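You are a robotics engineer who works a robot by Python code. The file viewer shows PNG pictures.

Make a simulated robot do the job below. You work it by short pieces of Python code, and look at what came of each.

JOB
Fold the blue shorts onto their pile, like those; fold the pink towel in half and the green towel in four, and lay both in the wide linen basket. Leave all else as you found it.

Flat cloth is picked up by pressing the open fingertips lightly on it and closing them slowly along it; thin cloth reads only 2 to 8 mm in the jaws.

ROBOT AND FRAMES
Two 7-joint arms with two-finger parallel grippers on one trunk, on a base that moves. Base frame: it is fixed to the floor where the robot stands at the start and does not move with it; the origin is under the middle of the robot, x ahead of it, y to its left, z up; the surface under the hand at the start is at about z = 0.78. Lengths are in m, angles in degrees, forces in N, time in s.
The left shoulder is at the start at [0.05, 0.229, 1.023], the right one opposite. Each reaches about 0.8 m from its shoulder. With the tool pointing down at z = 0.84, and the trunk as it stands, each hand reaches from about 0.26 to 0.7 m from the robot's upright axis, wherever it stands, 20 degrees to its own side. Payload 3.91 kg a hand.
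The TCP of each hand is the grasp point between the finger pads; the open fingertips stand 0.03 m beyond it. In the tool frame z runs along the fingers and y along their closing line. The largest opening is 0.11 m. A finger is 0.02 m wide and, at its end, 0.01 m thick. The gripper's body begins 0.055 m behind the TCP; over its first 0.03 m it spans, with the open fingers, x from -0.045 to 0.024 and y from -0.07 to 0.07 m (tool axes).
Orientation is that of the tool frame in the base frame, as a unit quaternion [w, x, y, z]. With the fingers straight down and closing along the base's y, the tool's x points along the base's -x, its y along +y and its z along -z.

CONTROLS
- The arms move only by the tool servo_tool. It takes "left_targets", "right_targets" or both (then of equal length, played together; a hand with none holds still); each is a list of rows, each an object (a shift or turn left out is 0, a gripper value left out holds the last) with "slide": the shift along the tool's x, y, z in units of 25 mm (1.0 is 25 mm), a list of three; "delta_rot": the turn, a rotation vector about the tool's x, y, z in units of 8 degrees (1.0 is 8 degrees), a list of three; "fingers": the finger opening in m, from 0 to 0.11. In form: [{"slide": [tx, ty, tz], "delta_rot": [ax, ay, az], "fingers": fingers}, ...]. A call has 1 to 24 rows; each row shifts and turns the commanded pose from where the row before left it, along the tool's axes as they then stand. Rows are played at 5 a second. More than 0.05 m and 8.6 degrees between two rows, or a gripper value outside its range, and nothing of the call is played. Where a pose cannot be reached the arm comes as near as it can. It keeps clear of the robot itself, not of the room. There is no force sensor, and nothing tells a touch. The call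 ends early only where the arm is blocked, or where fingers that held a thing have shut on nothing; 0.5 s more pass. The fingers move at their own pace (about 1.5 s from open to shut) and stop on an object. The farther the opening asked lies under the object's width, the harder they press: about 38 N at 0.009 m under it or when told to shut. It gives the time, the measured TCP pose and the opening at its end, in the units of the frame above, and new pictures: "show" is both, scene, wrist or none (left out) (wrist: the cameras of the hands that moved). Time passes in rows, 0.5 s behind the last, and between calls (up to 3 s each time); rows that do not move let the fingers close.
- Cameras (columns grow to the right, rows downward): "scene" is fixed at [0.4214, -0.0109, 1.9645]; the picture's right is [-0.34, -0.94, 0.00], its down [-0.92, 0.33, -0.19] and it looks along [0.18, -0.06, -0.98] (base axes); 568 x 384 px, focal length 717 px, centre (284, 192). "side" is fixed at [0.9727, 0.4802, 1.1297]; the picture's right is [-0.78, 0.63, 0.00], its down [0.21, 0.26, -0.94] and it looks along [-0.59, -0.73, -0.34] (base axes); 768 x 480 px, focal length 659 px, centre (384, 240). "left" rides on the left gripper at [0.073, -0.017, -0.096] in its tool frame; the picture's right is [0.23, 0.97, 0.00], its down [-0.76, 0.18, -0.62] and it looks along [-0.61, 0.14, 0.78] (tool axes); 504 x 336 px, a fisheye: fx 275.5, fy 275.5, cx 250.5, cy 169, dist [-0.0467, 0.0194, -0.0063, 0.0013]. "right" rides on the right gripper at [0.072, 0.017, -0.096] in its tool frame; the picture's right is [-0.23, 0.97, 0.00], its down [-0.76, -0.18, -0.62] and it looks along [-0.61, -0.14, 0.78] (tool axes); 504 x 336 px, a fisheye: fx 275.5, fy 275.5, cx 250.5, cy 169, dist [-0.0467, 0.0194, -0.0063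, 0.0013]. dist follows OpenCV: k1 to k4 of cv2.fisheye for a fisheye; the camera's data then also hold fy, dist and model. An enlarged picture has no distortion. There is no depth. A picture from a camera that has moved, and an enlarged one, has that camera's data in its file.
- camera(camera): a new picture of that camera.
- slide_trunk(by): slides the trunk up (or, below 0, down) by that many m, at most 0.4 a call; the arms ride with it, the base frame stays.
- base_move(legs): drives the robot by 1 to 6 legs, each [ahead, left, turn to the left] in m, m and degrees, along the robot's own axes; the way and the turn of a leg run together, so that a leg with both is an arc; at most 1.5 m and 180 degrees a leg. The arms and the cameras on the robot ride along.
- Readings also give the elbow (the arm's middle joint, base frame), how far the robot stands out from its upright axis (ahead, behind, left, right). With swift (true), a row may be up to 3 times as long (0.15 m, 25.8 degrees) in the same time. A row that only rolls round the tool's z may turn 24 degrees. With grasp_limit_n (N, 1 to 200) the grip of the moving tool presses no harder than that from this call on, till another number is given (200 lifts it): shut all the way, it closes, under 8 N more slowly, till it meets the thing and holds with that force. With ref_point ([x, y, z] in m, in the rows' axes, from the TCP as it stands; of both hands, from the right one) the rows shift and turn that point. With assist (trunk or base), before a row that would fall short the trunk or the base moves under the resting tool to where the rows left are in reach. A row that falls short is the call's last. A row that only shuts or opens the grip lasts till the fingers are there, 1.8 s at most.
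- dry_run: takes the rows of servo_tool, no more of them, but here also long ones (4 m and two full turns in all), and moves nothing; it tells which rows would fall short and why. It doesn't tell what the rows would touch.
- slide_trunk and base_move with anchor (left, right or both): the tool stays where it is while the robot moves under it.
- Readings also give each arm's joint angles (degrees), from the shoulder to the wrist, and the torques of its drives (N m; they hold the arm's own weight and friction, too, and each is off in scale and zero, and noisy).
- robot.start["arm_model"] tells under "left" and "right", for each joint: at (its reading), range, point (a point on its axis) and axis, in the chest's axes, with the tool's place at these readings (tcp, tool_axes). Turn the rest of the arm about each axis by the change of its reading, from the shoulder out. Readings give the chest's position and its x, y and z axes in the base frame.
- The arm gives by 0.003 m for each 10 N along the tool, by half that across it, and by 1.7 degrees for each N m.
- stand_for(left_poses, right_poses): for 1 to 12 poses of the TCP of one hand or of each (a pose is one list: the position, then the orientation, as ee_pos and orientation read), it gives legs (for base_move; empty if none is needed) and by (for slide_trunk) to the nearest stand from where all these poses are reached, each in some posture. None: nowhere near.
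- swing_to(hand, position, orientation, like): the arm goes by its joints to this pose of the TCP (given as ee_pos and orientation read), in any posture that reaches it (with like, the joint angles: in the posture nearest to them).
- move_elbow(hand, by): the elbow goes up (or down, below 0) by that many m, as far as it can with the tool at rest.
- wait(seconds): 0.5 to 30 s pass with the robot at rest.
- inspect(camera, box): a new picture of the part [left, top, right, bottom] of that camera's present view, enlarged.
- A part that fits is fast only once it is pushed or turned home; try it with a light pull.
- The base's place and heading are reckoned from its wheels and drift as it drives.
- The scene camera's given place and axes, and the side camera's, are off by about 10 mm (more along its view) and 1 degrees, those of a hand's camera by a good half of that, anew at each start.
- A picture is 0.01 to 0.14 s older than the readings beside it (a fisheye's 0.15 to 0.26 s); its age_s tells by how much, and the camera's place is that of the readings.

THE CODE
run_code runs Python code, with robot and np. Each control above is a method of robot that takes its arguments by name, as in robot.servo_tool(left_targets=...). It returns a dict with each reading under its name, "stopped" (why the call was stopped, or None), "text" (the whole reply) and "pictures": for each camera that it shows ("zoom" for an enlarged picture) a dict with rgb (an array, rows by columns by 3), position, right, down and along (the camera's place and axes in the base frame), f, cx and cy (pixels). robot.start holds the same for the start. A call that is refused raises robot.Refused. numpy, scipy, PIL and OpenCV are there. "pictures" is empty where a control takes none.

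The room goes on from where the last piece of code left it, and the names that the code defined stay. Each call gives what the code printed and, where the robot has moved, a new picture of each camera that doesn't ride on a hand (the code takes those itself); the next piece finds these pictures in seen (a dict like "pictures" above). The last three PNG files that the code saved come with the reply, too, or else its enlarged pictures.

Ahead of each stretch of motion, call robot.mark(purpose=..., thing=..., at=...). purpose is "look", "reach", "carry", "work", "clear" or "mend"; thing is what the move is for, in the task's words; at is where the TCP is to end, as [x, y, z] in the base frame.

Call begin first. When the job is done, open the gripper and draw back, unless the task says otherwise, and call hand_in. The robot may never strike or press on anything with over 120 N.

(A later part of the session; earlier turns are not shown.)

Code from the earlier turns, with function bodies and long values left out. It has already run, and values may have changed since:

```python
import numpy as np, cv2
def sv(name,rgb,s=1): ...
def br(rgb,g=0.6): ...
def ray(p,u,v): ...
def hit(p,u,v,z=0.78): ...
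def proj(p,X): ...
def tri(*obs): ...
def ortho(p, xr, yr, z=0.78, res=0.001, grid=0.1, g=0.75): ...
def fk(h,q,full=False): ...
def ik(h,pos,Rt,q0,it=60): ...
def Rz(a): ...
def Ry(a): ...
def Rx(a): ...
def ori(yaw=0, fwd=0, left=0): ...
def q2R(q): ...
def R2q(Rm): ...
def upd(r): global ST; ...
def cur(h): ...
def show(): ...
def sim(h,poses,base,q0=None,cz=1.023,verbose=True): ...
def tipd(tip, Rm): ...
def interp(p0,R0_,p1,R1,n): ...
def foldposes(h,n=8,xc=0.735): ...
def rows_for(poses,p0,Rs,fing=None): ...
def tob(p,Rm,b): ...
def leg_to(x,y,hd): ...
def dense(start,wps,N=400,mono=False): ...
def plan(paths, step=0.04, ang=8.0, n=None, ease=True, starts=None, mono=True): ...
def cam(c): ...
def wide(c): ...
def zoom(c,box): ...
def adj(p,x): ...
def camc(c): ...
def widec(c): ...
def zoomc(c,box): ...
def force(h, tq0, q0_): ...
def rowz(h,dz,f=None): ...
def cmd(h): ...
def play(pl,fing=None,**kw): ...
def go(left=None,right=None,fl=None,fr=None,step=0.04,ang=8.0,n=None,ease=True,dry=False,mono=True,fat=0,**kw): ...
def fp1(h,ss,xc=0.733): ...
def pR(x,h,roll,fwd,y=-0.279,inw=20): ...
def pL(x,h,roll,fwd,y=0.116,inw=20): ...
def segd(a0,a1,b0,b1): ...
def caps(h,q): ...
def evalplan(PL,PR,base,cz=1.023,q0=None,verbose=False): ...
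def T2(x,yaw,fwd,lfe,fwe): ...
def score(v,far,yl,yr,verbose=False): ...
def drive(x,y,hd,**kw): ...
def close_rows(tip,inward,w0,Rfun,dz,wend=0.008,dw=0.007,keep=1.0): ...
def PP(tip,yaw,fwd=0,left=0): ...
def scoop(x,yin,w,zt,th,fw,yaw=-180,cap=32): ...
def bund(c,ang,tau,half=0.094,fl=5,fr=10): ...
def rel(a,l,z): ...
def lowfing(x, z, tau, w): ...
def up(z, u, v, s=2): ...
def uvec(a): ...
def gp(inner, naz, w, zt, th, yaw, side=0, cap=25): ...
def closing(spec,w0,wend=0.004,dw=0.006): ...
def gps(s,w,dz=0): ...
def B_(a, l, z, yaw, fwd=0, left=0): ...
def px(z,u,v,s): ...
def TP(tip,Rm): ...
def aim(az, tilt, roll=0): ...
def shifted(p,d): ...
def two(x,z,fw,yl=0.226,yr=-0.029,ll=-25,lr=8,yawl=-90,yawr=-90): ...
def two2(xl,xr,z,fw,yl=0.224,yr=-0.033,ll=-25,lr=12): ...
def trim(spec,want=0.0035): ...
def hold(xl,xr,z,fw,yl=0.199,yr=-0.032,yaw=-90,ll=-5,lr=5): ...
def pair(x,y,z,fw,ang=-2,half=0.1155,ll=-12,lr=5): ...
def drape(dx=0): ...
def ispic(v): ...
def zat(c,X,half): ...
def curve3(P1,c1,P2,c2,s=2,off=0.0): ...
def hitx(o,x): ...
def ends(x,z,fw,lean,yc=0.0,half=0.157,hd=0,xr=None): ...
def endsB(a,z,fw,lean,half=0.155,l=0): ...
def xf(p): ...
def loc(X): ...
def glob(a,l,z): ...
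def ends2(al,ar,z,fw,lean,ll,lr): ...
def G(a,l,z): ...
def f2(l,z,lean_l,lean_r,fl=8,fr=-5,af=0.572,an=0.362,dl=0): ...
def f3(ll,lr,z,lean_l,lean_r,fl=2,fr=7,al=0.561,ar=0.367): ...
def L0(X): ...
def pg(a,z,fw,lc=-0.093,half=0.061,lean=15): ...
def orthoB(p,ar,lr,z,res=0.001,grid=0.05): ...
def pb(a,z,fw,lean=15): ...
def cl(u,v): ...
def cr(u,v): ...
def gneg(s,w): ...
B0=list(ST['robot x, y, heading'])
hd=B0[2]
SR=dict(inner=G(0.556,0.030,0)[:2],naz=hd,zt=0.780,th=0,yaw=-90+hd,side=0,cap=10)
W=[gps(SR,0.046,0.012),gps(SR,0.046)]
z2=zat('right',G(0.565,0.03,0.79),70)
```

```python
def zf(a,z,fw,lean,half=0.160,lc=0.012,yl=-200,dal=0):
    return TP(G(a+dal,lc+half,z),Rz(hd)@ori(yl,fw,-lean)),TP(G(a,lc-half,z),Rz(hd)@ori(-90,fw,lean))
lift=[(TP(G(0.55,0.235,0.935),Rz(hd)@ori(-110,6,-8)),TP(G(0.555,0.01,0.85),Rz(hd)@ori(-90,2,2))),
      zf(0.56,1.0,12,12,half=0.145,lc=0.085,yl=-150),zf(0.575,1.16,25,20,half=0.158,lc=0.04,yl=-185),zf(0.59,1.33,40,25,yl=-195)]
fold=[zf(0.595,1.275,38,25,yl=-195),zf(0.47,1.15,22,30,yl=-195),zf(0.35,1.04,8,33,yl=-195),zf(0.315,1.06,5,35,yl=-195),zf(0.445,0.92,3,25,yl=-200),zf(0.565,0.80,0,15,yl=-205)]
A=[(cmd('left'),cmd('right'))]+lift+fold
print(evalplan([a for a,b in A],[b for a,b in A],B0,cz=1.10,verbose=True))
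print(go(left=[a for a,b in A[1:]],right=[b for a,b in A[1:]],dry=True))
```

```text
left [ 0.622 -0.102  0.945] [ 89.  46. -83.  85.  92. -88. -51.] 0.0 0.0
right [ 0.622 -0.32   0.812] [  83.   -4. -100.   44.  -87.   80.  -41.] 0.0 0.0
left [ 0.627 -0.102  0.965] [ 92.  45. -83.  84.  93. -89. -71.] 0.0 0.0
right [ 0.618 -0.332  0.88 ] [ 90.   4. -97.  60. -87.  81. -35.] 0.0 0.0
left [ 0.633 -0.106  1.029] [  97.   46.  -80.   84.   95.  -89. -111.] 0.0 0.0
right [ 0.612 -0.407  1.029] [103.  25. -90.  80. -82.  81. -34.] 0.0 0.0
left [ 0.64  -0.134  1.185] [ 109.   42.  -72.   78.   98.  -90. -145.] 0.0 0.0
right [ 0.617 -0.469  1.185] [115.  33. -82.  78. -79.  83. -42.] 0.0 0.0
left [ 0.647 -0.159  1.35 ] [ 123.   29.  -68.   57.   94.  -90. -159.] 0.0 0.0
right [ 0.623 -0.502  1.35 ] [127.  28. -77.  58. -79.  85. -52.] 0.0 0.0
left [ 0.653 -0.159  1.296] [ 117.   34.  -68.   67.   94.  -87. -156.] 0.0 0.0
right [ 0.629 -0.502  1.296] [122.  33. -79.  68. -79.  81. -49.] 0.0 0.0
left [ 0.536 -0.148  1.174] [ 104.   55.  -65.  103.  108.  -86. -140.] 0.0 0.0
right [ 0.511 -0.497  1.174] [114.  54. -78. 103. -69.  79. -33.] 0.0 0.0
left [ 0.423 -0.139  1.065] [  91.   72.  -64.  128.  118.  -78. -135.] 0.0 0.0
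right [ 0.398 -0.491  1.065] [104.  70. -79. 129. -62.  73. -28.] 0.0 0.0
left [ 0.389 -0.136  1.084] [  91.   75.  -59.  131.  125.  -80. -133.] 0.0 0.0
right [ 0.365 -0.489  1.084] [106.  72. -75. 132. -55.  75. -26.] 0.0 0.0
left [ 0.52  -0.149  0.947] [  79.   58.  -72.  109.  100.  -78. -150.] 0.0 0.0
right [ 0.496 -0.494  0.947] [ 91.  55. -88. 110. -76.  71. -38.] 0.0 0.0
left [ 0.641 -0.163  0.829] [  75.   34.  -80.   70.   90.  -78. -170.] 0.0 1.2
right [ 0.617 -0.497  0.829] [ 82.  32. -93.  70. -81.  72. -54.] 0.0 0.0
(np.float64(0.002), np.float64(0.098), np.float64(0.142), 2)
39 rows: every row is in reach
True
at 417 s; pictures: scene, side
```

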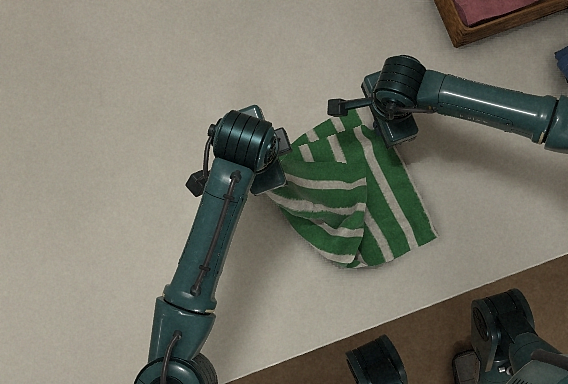

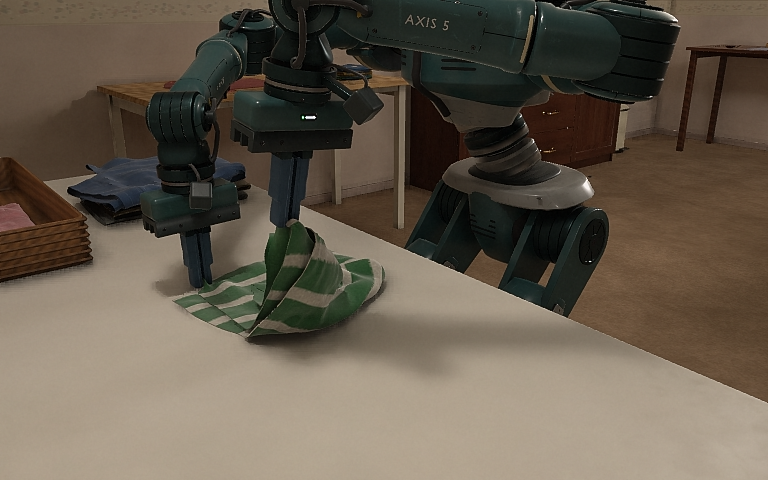

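```python
lift=[(TP(G(0.55,0.235,0.935),Rz(hd)@ori(-110,6,-8)),TP(G(0.555,0.01,0.85),Rz(hd)@ori(-90,2,2))),
      zf(0.555,1.0,12,12,half=0.145,lc=0.085,yl=-150),zf(0.565,1.16,22,18,half=0.158,lc=0.04,yl=-182),zf(0.58,1.33,35,22,half=0.160,yl=-190)]
robot.mark(purpose='mend',thing='green towel',at=list(map(float,lift[-1][0][0])))
go(left=[a for a,b in lift],right=[b for a,b in lift],step=0.035)
show()
sv('a.png',br(cam('side')['rgb'],0.7),1.3)
pr_=camc('right'); pl_=camc('left')
sv('c.png',np.vstack([br(pl_['rgb'],0.7)[::-1,::-1],br(pr_['rgb'],0.7)[::-1,::-1]]),1.6)
```

```text
left 20 rows; off [-0.1 -0.5 -0.4] mm 0.2 deg; w 0.0022
right 20 rows; off [ 0.8  0.4 -0.2] mm 0.3 deg; w 0.0022
left [ 0.639  -0.1602  1.3521] z [ 0.53 -0.39 -0.75] x [ 0.78 -0.1   0.61] w 0.0022 q [122.5, 25.1, -62.2, 52.1, 89.6, -98.8, -155.9] tq [11.42, -0.63, 3.4, 0.26, 0.0, 0.89, 0.03]
right [ 0.6161 -0.4995  1.3523] z [ 0.58  0.31 -0.75] x [-0.05  0.94  0.35] w 0.0022 q [131.5, 25.2, -83.6, 52.6, -73.9, 89.6, -54.2] tq [14.18, -1.37, 5.35, -1.71, -0.14, -0.77, 0.12]
base [0.0645, -0.3028, -4.0] chest [0.0666, -0.3059, 1.1008] out [0.59, 0.3, 0.41, 0.4] t 421.4 stopped None
at 423 s; pictures: scene, side, a.png, c.png
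```

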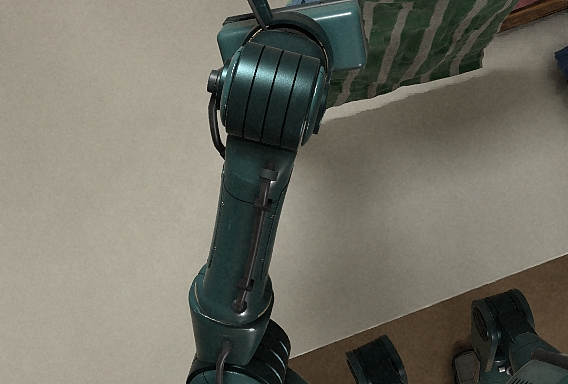

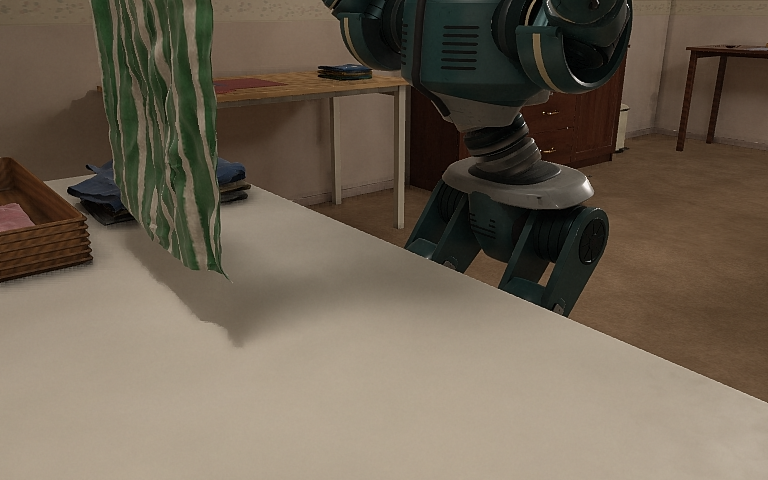

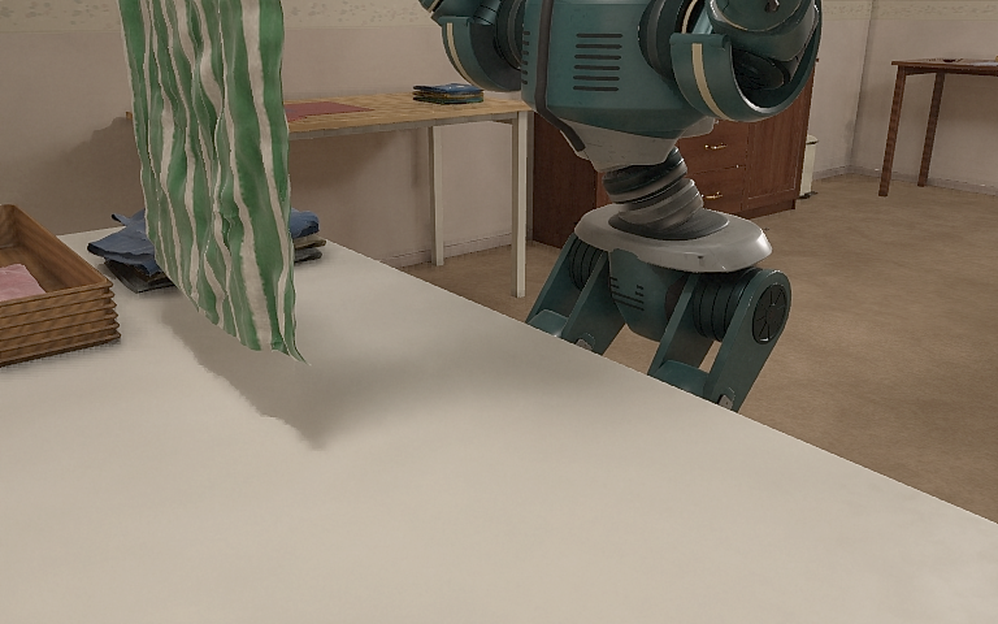

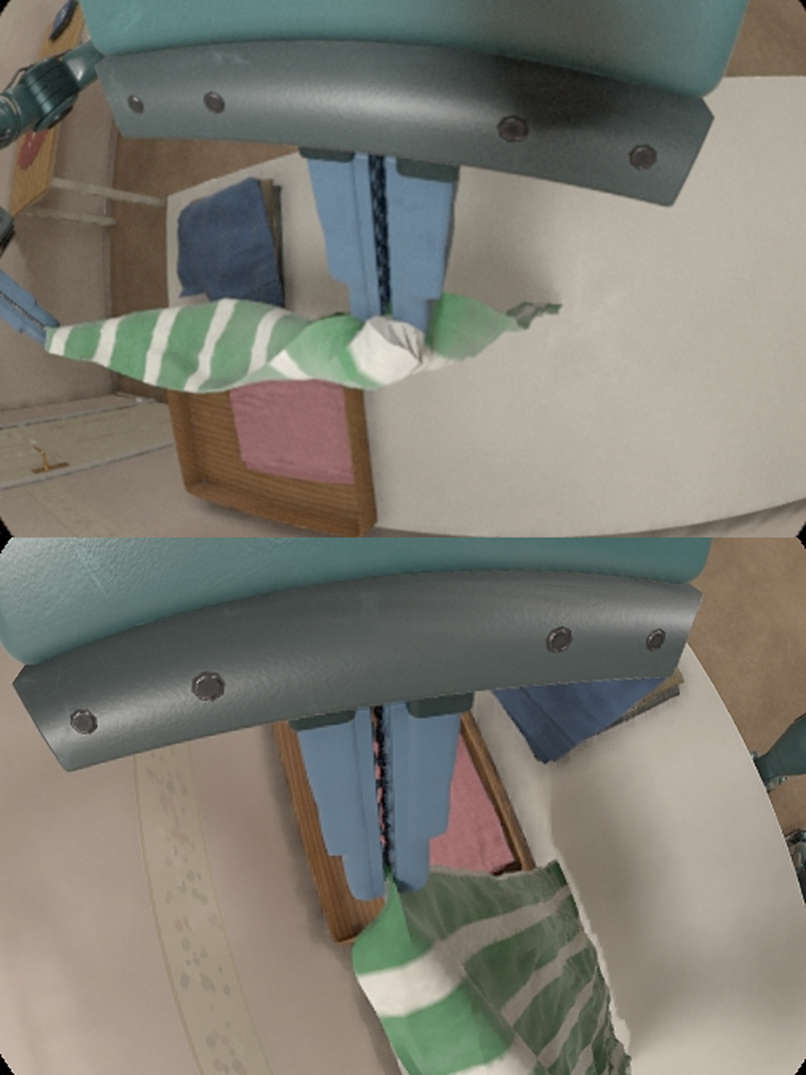

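```python
zd=xf(zoom('side',[90,150,290,350])); zs=xf(zoom('scene',[300,0,520,140])); zr=widec('right'); zl=widec('left')
sv('a.png',br(zd['rgb'],0.7),1); sv('b.png',br(zs['rgb'],0.7),1.5); sv('c.png',np.vstack([br(zl['rgb'],0.7)[::-1,::-1],br(zr['rgb'],0.7)[::-1,::-1]]),1.5)
print(zd['rgb'].shape,zs['rgb'].shape,zr['rgb'].shape)
```

```text
(480, 768, 3) (384, 568, 3) (504, 504, 3)
at 423 s; pictures: a.png, b.png, c.png
```

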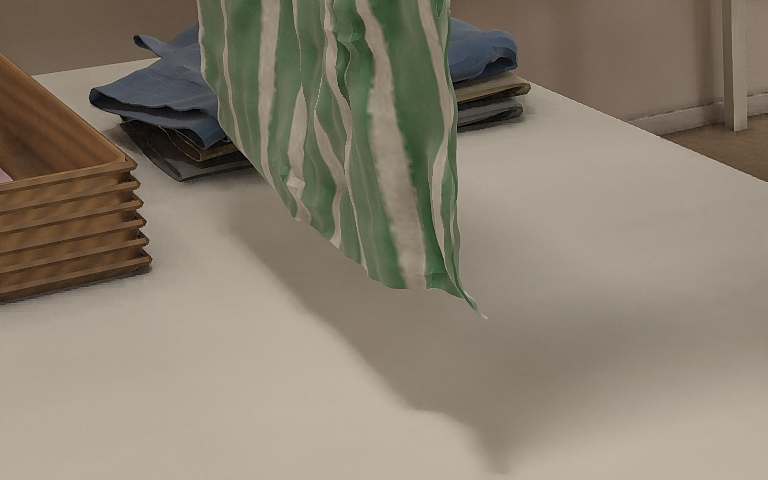

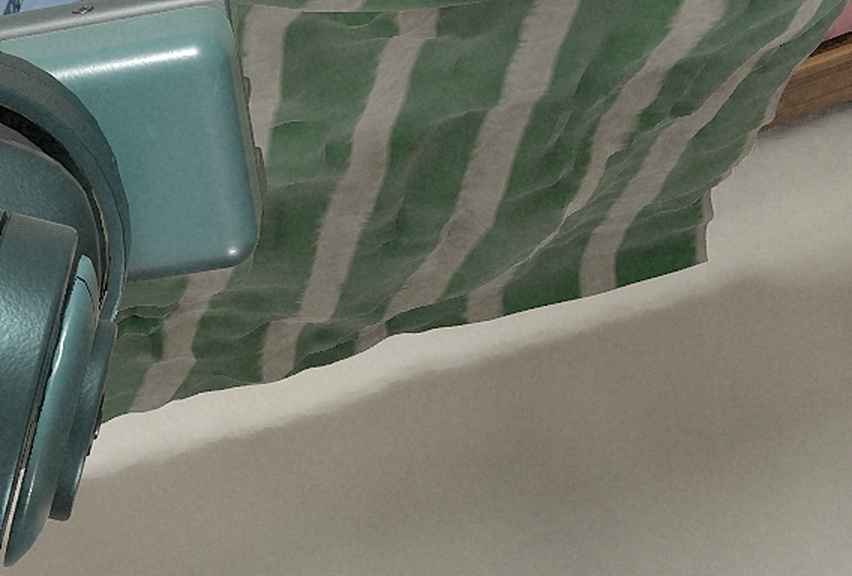

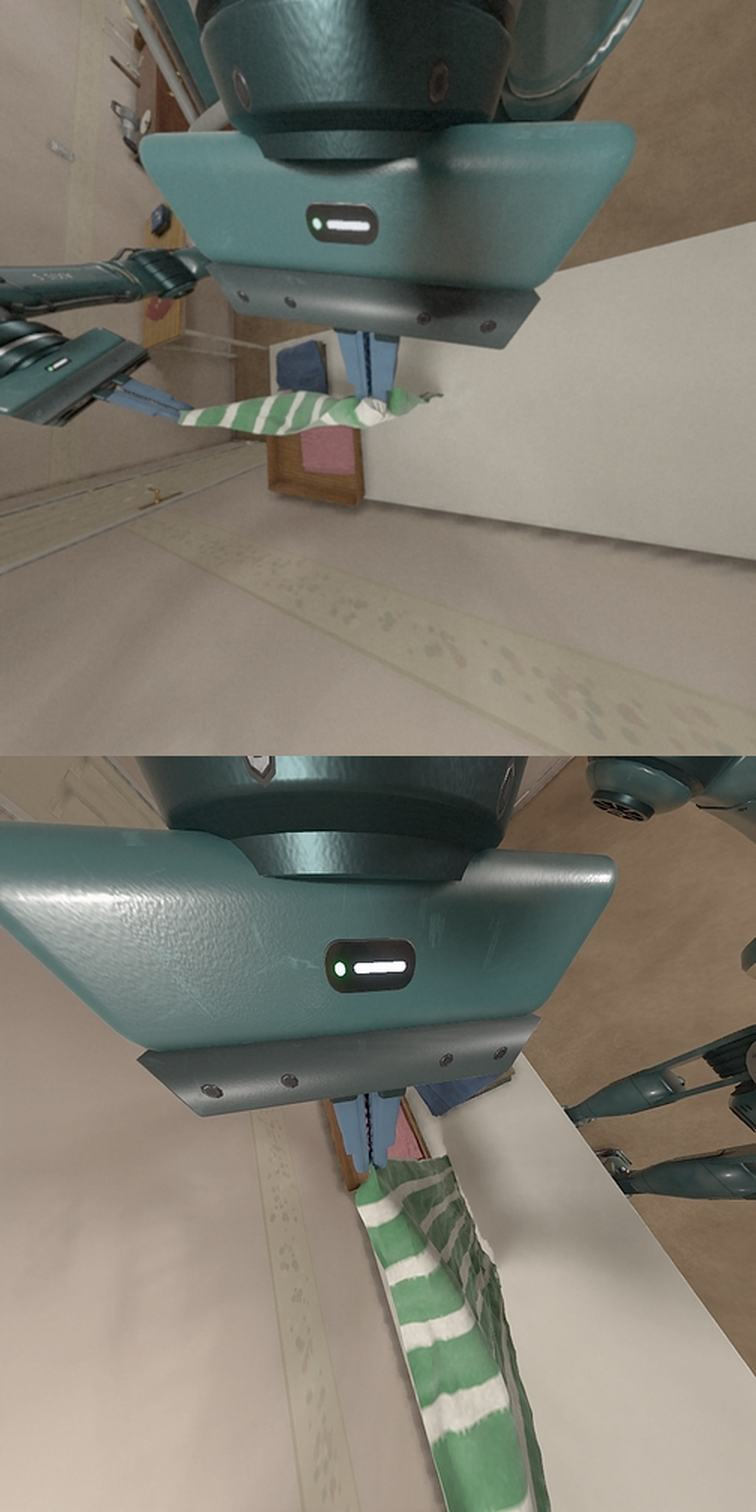

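```python
X,r=tri(px(zd,486,318,1),up(zl,442,396,1.5)); print('left bottom',L0(X),r)
X,r=tri(px(zs,708,261,1.5),up(zr,447,401,1.5)); print('right bottom',L0(X),r)
for z in (0.80,0.83,0.86): print(z,L0(hit(*px(zs,708,261,1.5),z=z+0.015)),L0(hit(*px(zd,486,318,1),z=z+0.015)),L0(hit(*up(zr,447,401,1.5),z=z)),L0(hit(*up(zl,442,396,1.5),z=z)))
print('basket corner',L0(hit(*px(zd,152,268,1),z=0.795)),L0(hit(*px(zd,137,165,1),z=0.848)))
z1=zat('left',G(0.58,0.1,1.32),110); z2=zat('right',G(0.58,-0.1,1.32),110)
sv('a.png',br(z1['rgb'],0.7)[::-1,::-1],1.5); sv('b.png',br(z2['rgb'],0.7)[::-1,::-1],1.5)
```

```text
left bottom [0.5949 0.2114 0.8693] [0.0116 0.0116]
right bottom [ 0.5766 -0.1471  0.8703] [0.0024 0.0024]
0.8 [ 0.5882 -0.1705  0.815 ] [0.5284 0.1014 0.815 ] [ 0.5868 -0.1488  0.8   ] [0.6087 0.203  0.8   ]
0.83 [ 0.5806 -0.1582  0.845 ] [0.5599 0.1661 0.845 ] [ 0.5834 -0.1477  0.83  ] [0.6072 0.2043 0.83  ]
0.86 [ 0.5731 -0.146   0.875 ] [0.5915 0.2307 0.875 ] [ 0.58   -0.1467  0.86  ] [0.6057 0.2056 0.86  ]
basket corner [ 0.6201 -0.1319  0.795 ] [ 0.6112 -0.163   0.848 ]
at 423 s; pictures: a.png, b.png
```

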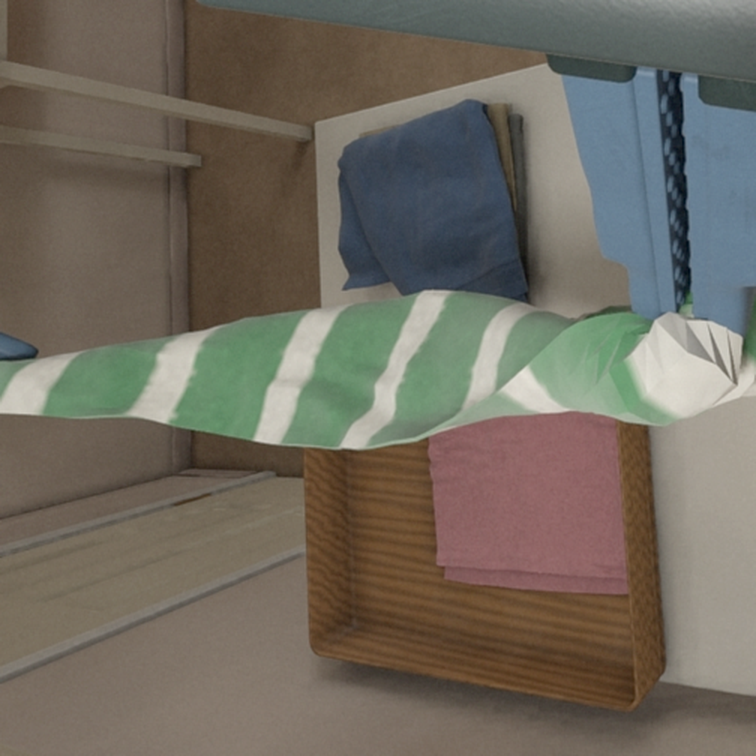

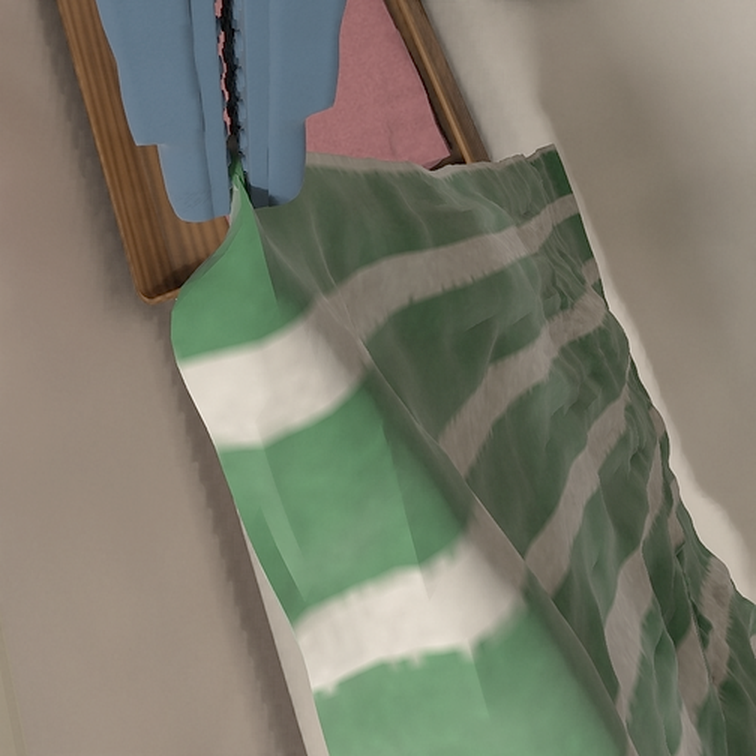

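```python
k=dict(lc=0.0,yl=-190,half=0.161)
fold=[zf(0.588,1.275,34,22,**k),zf(0.555,1.243,31,23,**k),zf(0.495,1.226,26,26,**k),zf(0.41,1.155,16,30,**k),zf(0.335,1.06,7,33,**k),zf(0.315,1.025,4,33,**k)]
print(evalplan([a for a,b in fold],[b for a,b in fold],B0,cz=1.10))
if go(left=[a for a,b in fold],right=[b for a,b in fold],dry=True):
    robot.mark(purpose='work',thing='green towel',at=list(map(float,fold[-1][0][0])))
    go(left=[a for a,b in fold],right=[b for a,b in fold],step=0.025)
    show()
    pr_=camc('right'); pl_=camc('left')
    sv('a.png',br(zoom('side',[100,100,460,380])['rgb'],0.7),1.3)
    sv('c.png',np.vstack([br(pl_['rgb'],0.7)[::-1,::-1],br(pr_['rgb'],0.7)[::-1,::-1]]),1.6)
```

```text
(np.float64(0.0), np.float64(0.225), np.float64(0.149), 11)
13 rows: every row is in reach
left 19 rows; off [0.5 0.1 0.6] mm 0.3 deg; w 0.0022
right 19 rows; off [0.4 0.5 0.9] mm 0.2 deg; w 0.0022
left [ 0.3896 -0.1473  1.0507] z [ 0.02 -0.55 -0.84] x [ 0.97 -0.2   0.16] w 0.0022 q [83.5, 73.4, -57.1, 133.3, 119.3, -79.3, -126.8] tq [5.77, 0.68, 4.05, -1.16, 0.08, 0.67, 0.0]
right [ 0.3648 -0.5007  1.051 ] z [ 0.1   0.54 -0.84] x [0.04 0.84 0.55] w 0.0022 q [113.5, 75.6, -89.6, 134.1, -56.8, 71.3, -29.8] tq [6.66, -2.91, 5.98, -2.63, 0.13, -0.56, 0.06]
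base [0.0645, -0.3028, -4.0] chest [0.0665, -0.3058, 1.1004] out [0.41, 0.3, 0.59, 0.58] t 427.6 stopped None
at 428 s; pictures: scene, side, a.png, c.png
```

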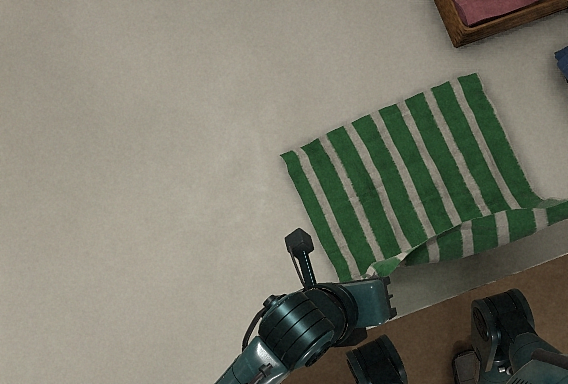

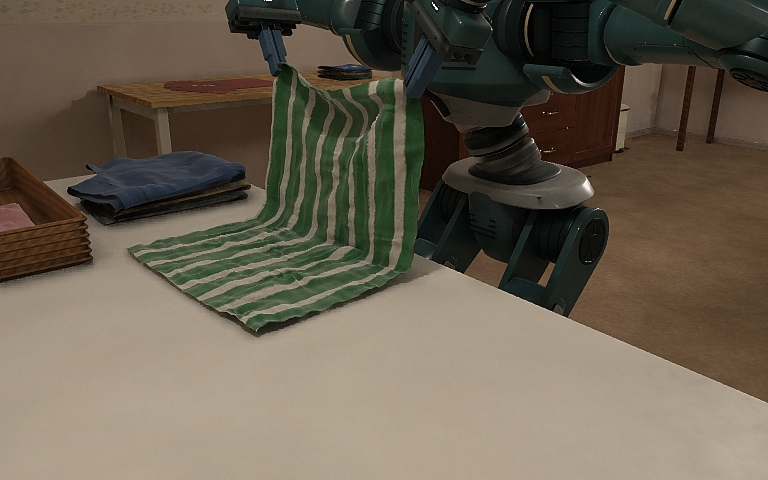

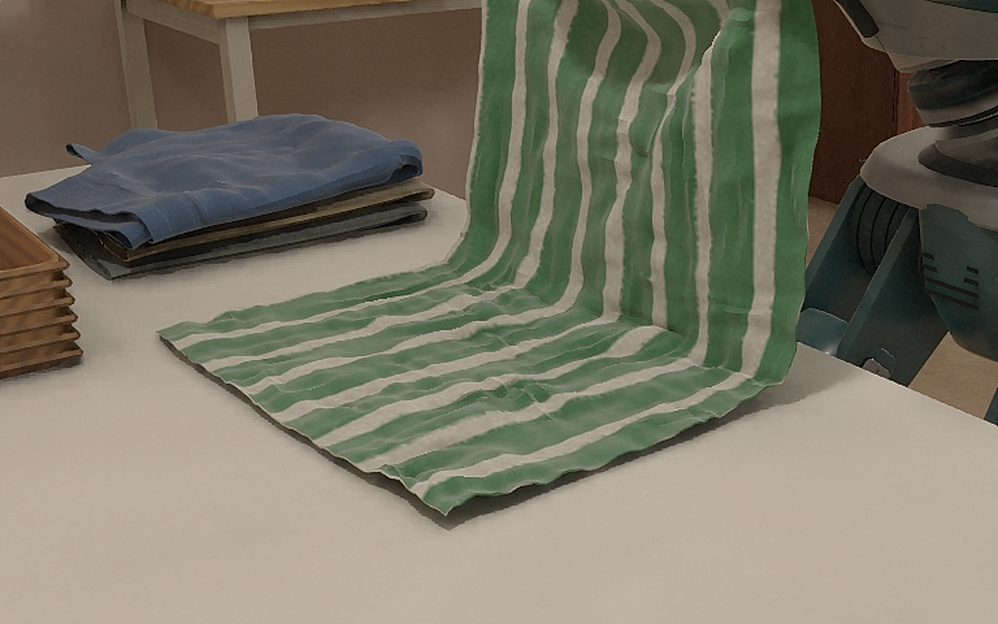

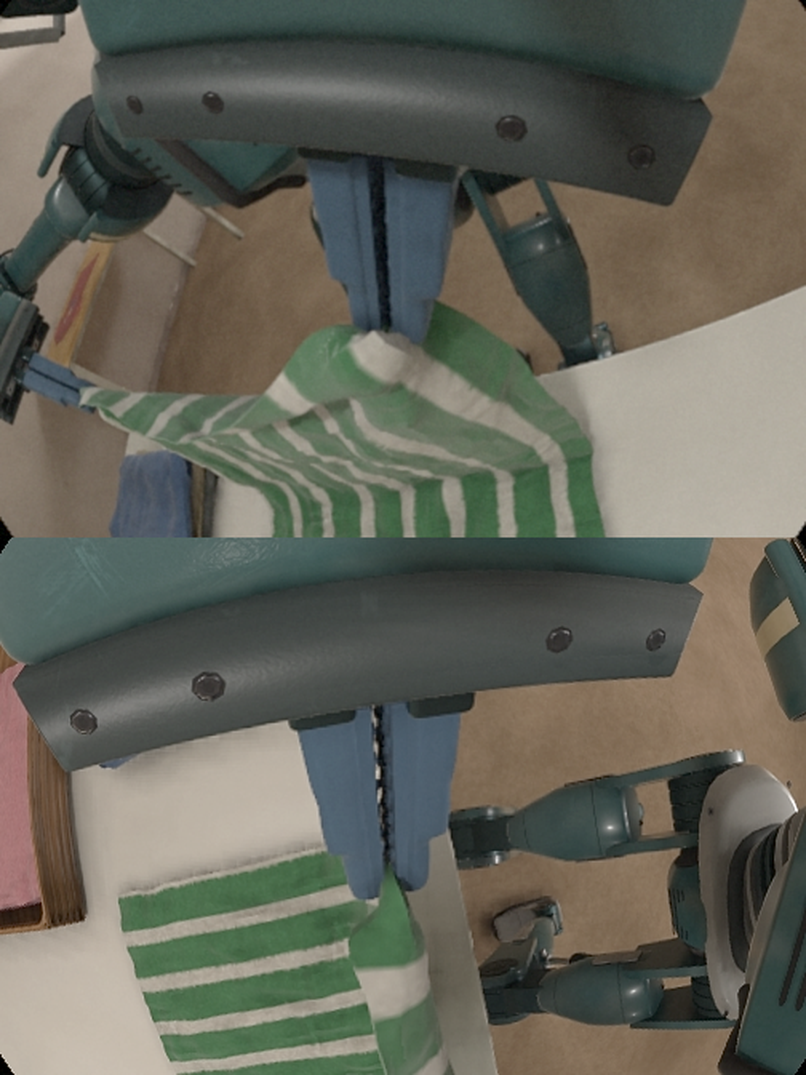

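```python
zs=xf(zoom('scene',[260,50,560,300])); zr=widec('right'); zl=widec('left')
sv('a.png',orthoB(zs,(0.22,0.68),(-0.26,0.28),0.797,res=0.0006))
sv('b.png',orthoB(zr,(0.22,0.68),(-0.26,0.28),0.786,res=0.0006))
sv('c.png',orthoB(zl,(0.22,0.68),(-0.26,0.28),0.781,res=0.0006))
```

```text
at 428 s; pictures: a.png, b.png, c.png
```

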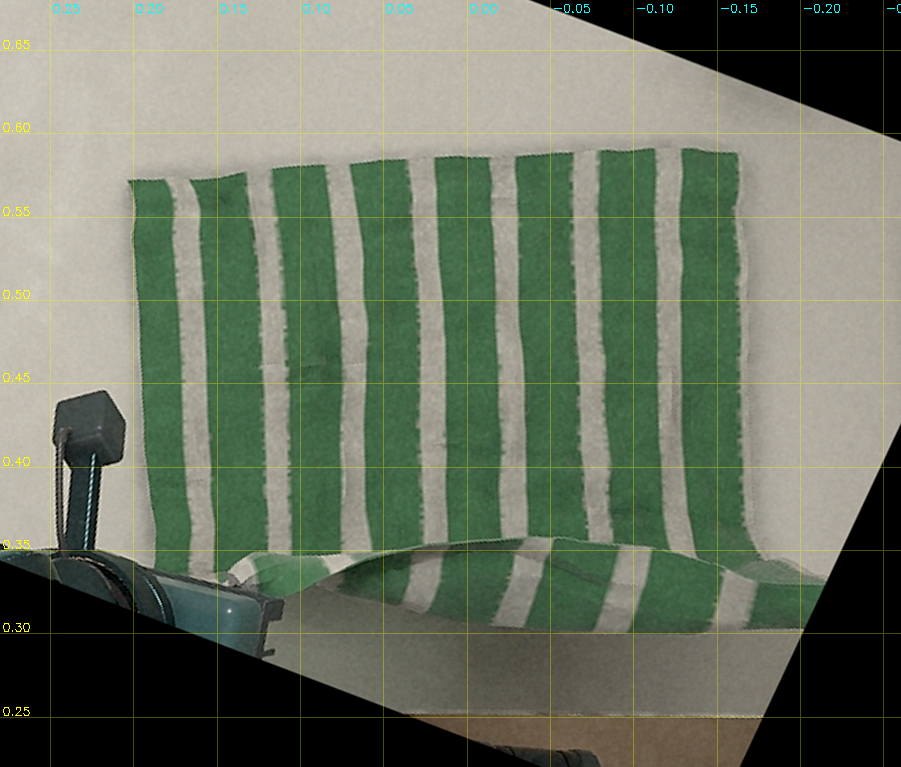

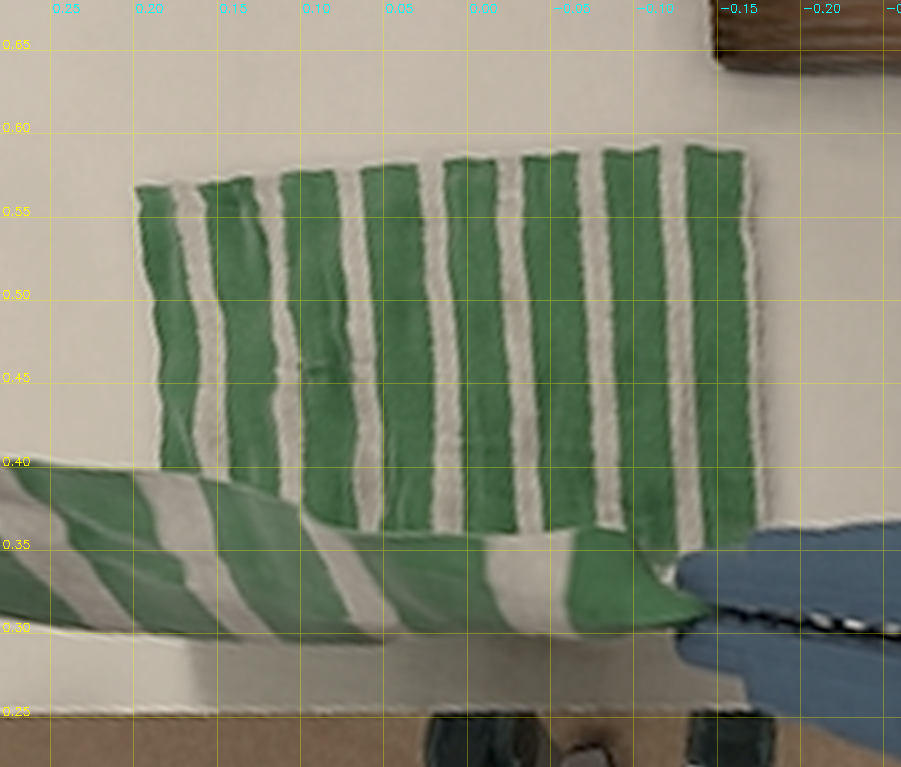

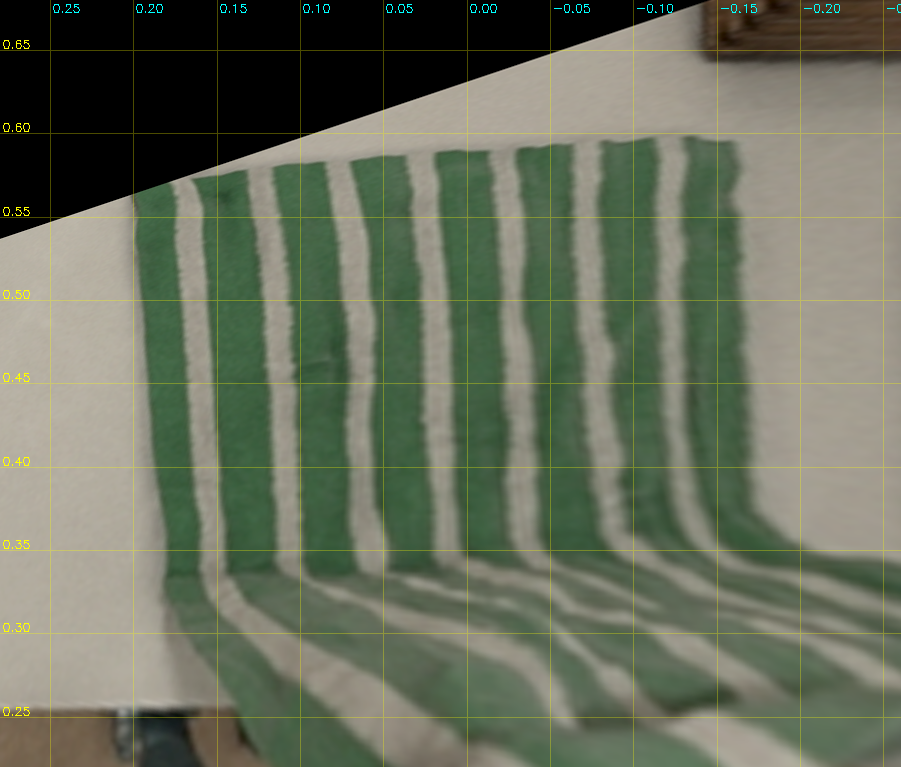

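```python
def z2h(al,ll,ar,lr,z,fw,lean,yl=-195,yr=-88,zr=0.003):
    return TP(G(al,ll,z),Rz(hd)@ori(yl,fw,-lean)),TP(G(ar,lr,z+zr),Rz(hd)@ori(yr,fw,lean))
fold=[z2h(0.405,0.167,0.415,-0.164,0.958,3,28,yl=-192),z2h(0.49,0.175,0.505,-0.161,0.872,0,20,yl=-195),z2h(0.538,0.180,0.556,-0.158,0.815,-5,15,yl=-197)]
print(evalplan([a for a,b in fold],[b for a,b in fold],B0,cz=1.10))
if go(left=[a for a,b in fold],right=[b for a,b in fold],dry=True):
    robot.mark(purpose='work',thing='green towel',at=list(map(float,fold[-1][0][0])))
    go(left=[a for a,b in fold],right=[b for a,b in fold],step=0.025)
    show()
    pr_=camc('right'); pl_=camc('left')
    sv('a.png',br(zoom('side',[100,170,440,380])['rgb'],0.7),1.3)
    sv('c.png',np.vstack([br(pl_['rgb'],0.7)[::-1,::-1],br(pr_['rgb'],0.7)[::-1,::-1]]),1.6)
    zs=xf(zoom('scene',[260,50,560,300])); sv('b.png',orthoB(zs,(0.22,0.68),(-0.26,0.28),0.80,res=0.0006))
```

```text
(np.float64(0.0), np.float64(0.217), np.float64(0.238), 10)
10 rows: every row is in reach
left 15 rows; off [-0.3 -0.8 -0.6] mm 0.2 deg; w 0.0022
right 15 rows; off [0.  0.3 0.2] mm 0.1 deg; w 0.0022
left [ 0.6166 -0.1537  0.8433] z [-0.11 -0.25 -0.96] x [ 0.93 -0.36 -0.01] w 0.0022 q [74.6, 36.6, -78.0, 74.0, 92.6, -84.6, -162.0] tq [12.89, 0.81, 5.08, 1.0, 0.07, 0.15, 0.07]
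right [ 0.6102 -0.5065  0.8471] z [-0.07  0.26 -0.96] x [0.04 0.96 0.26] w 0.0022 q [89.2, 31.4, -102.4, 68.6, -70.4, 73.3, -58.7] tq [17.31, -0.25, 7.24, -0.76, 0.15, -0.14, 0.06]
base [0.0645, -0.3028, -4.0] chest [0.0667, -0.3059, 1.1002] out [0.65, 0.3, 0.46, 0.44] t 431.6 stopped None
at 432 s; pictures: scene, side, a.png, c.png, b.png
```

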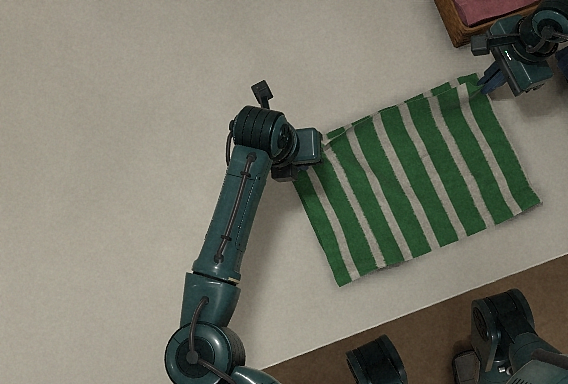

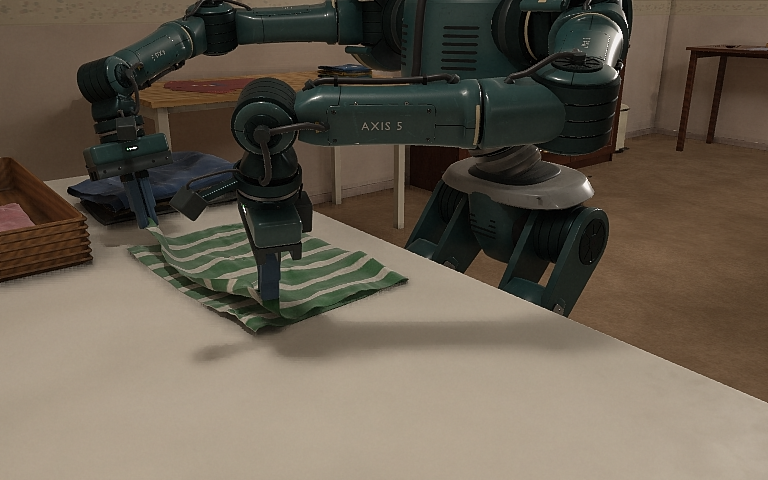

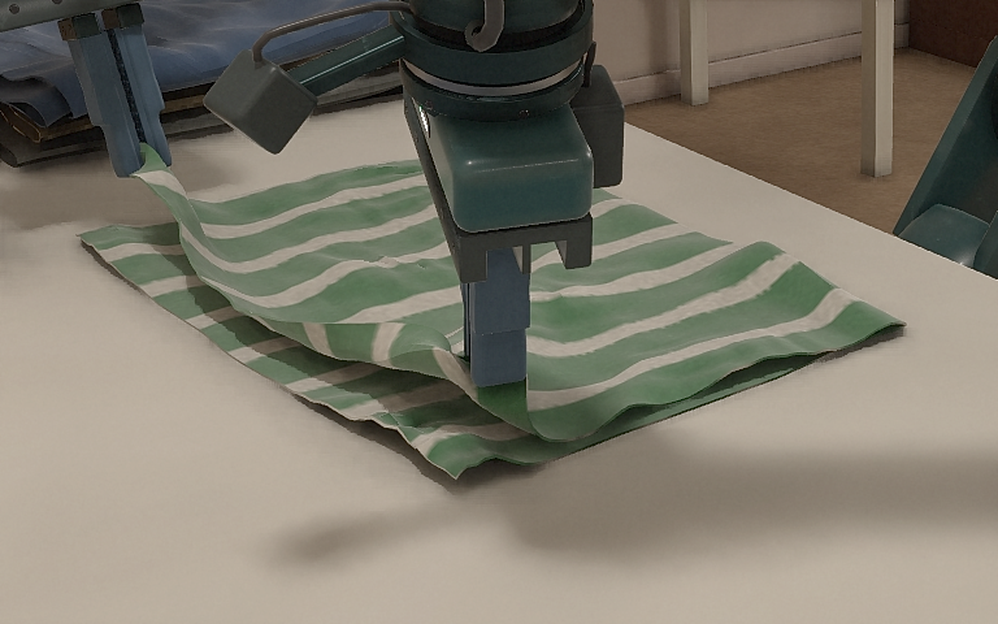

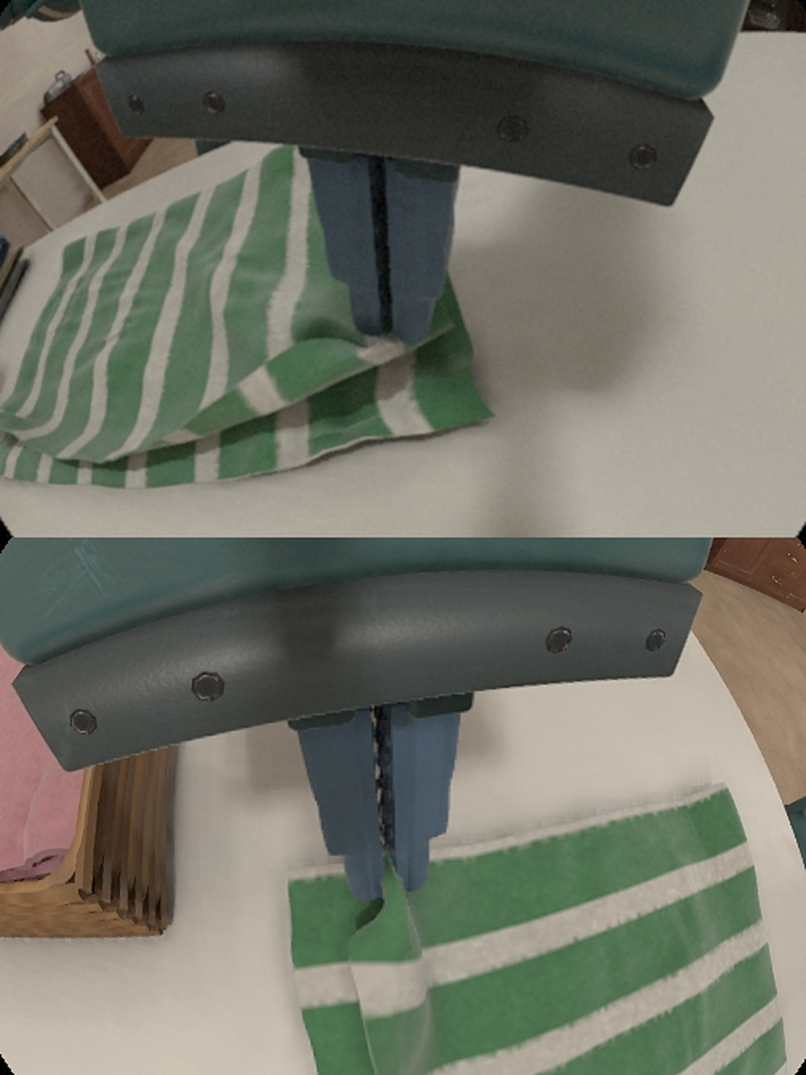

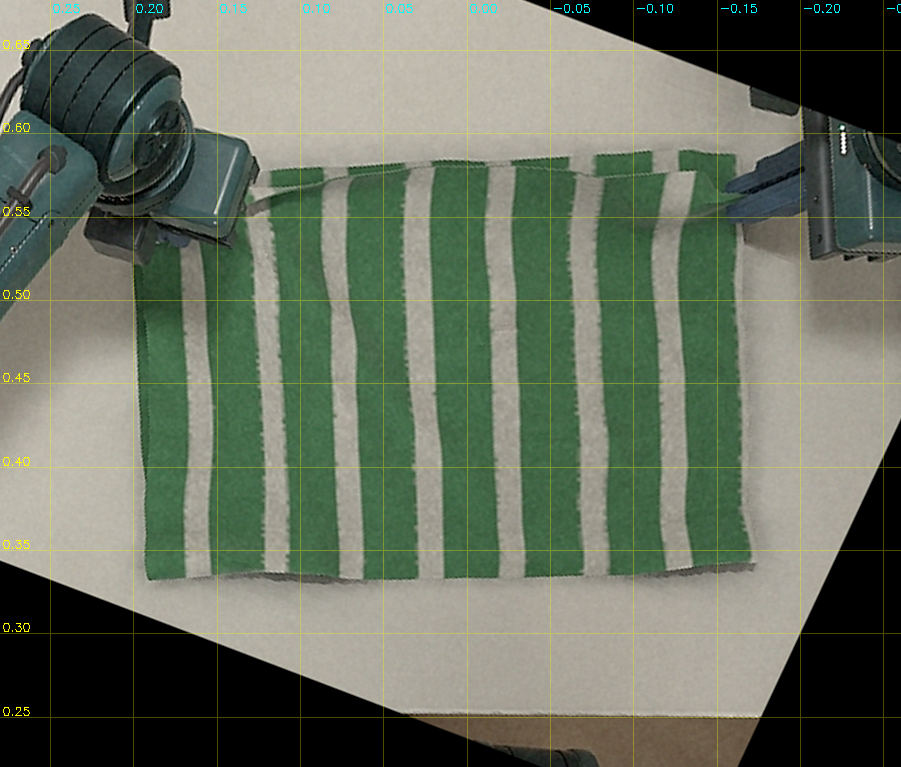

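```python
fold=[z2h(0.561,0.189,0.573,-0.160,0.7885,-8,12,yl=-203,zr=0.004)]
if go(left=[a for a,b in fold],right=[b for a,b in fold],dry=True):
    go(left=[a for a,b in fold],right=[b for a,b in fold],step=0.015)
    show()
    z1=zat('left',G(0.56,0.17,0.785),90); z2=zat('right',G(0.57,-0.15,0.785),90)
    sv('c.png',np.hstack([br(z1['rgb'],0.7)[::-1,::-1],br(z2['rgb'],0.7)[::-1,::-1]]),1.3)
    sv('a.png',br(zoom('side',[110,210,330,360])['rgb'],0.7),1.3)
```

```text
3 rows: left hand would fall short: row 3 (row 3: joint 7 at its end (1 is at the shoulder); short by 0.006 m and 1.0 degrees; another posture of the arm reaches the last pose; with assist the robot looks for a place from which the rows are in reach)
at 432 s; pictures: scene, side
```

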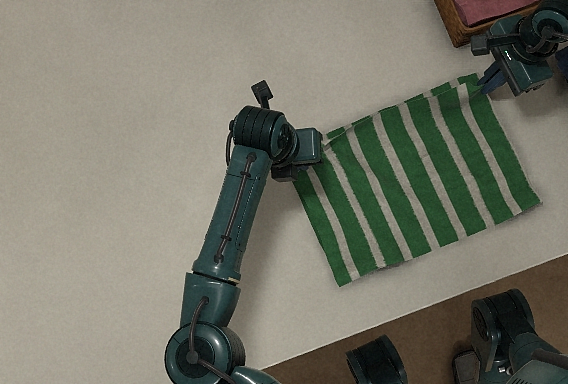

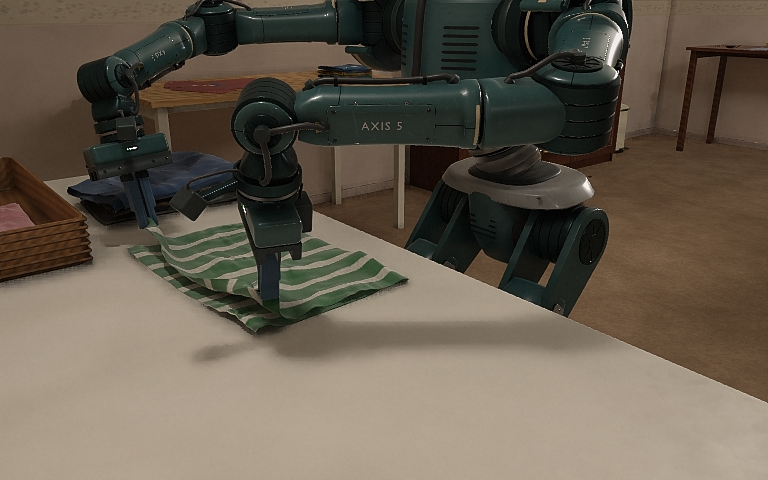

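```python
fold=[z2h(0.561,0.189,0.573,-0.160,0.7905,-8,12,yl=-197,zr=0.003)]
if go(left=[a for a,b in fold],right=[b for a,b in fold],dry=True):
    go(left=[a for a,b in fold],right=[b for a,b in fold],step=0.015)
    show()
    z1=zat('left',G(0.56,0.17,0.785),90); z2=zat('right',G(0.57,-0.15,0.785),90)
    sv('c.png',np.hstack([br(z1['rgb'],0.7)[::-1,::-1],br(z2['rgb'],0.7)[::-1,::-1]]),1.3)
    sv('a.png',br(zoom('side',[110,210,330,360])['rgb'],0.7),1.3)
```

```text
3 rows: every row is in reach
left 4 rows; off [-0.2 -0.5  0. ] mm 0.2 deg; w 0.0022
right 4 rows; off [ 0.5  0.6 -0.5] mm 0.1 deg; w 0.0022
left [ 0.6417 -0.1477  0.8196] z [-0.15 -0.2  -0.97] x [ 0.93 -0.36 -0.07] w 0.0022 q [74.8, 29.6, -79.5, 60.0, 91.4, -86.9, -168.3] tq [13.98, 0.81, 4.61, 1.05, 0.03, -0.12, 0.12]
right [ 0.6291 -0.508   0.8221] z [-0.12  0.22 -0.97] x [0.05 0.98 0.21] w 0.0022 q [86.2, 24.1, -103.0, 55.4, -69.7, 77.1, -64.2] tq [18.18, 0.2, 6.42, -0.84, 0.15, -0.05, 0.13]
base [0.0645, -0.3028, -4.0] chest [0.0668, -0.3059, 1.1001] out [0.68, 0.3, 0.43, 0.4] t 432.9 stopped None
at 433 s; pictures: scene, side, c.png, a.png
```

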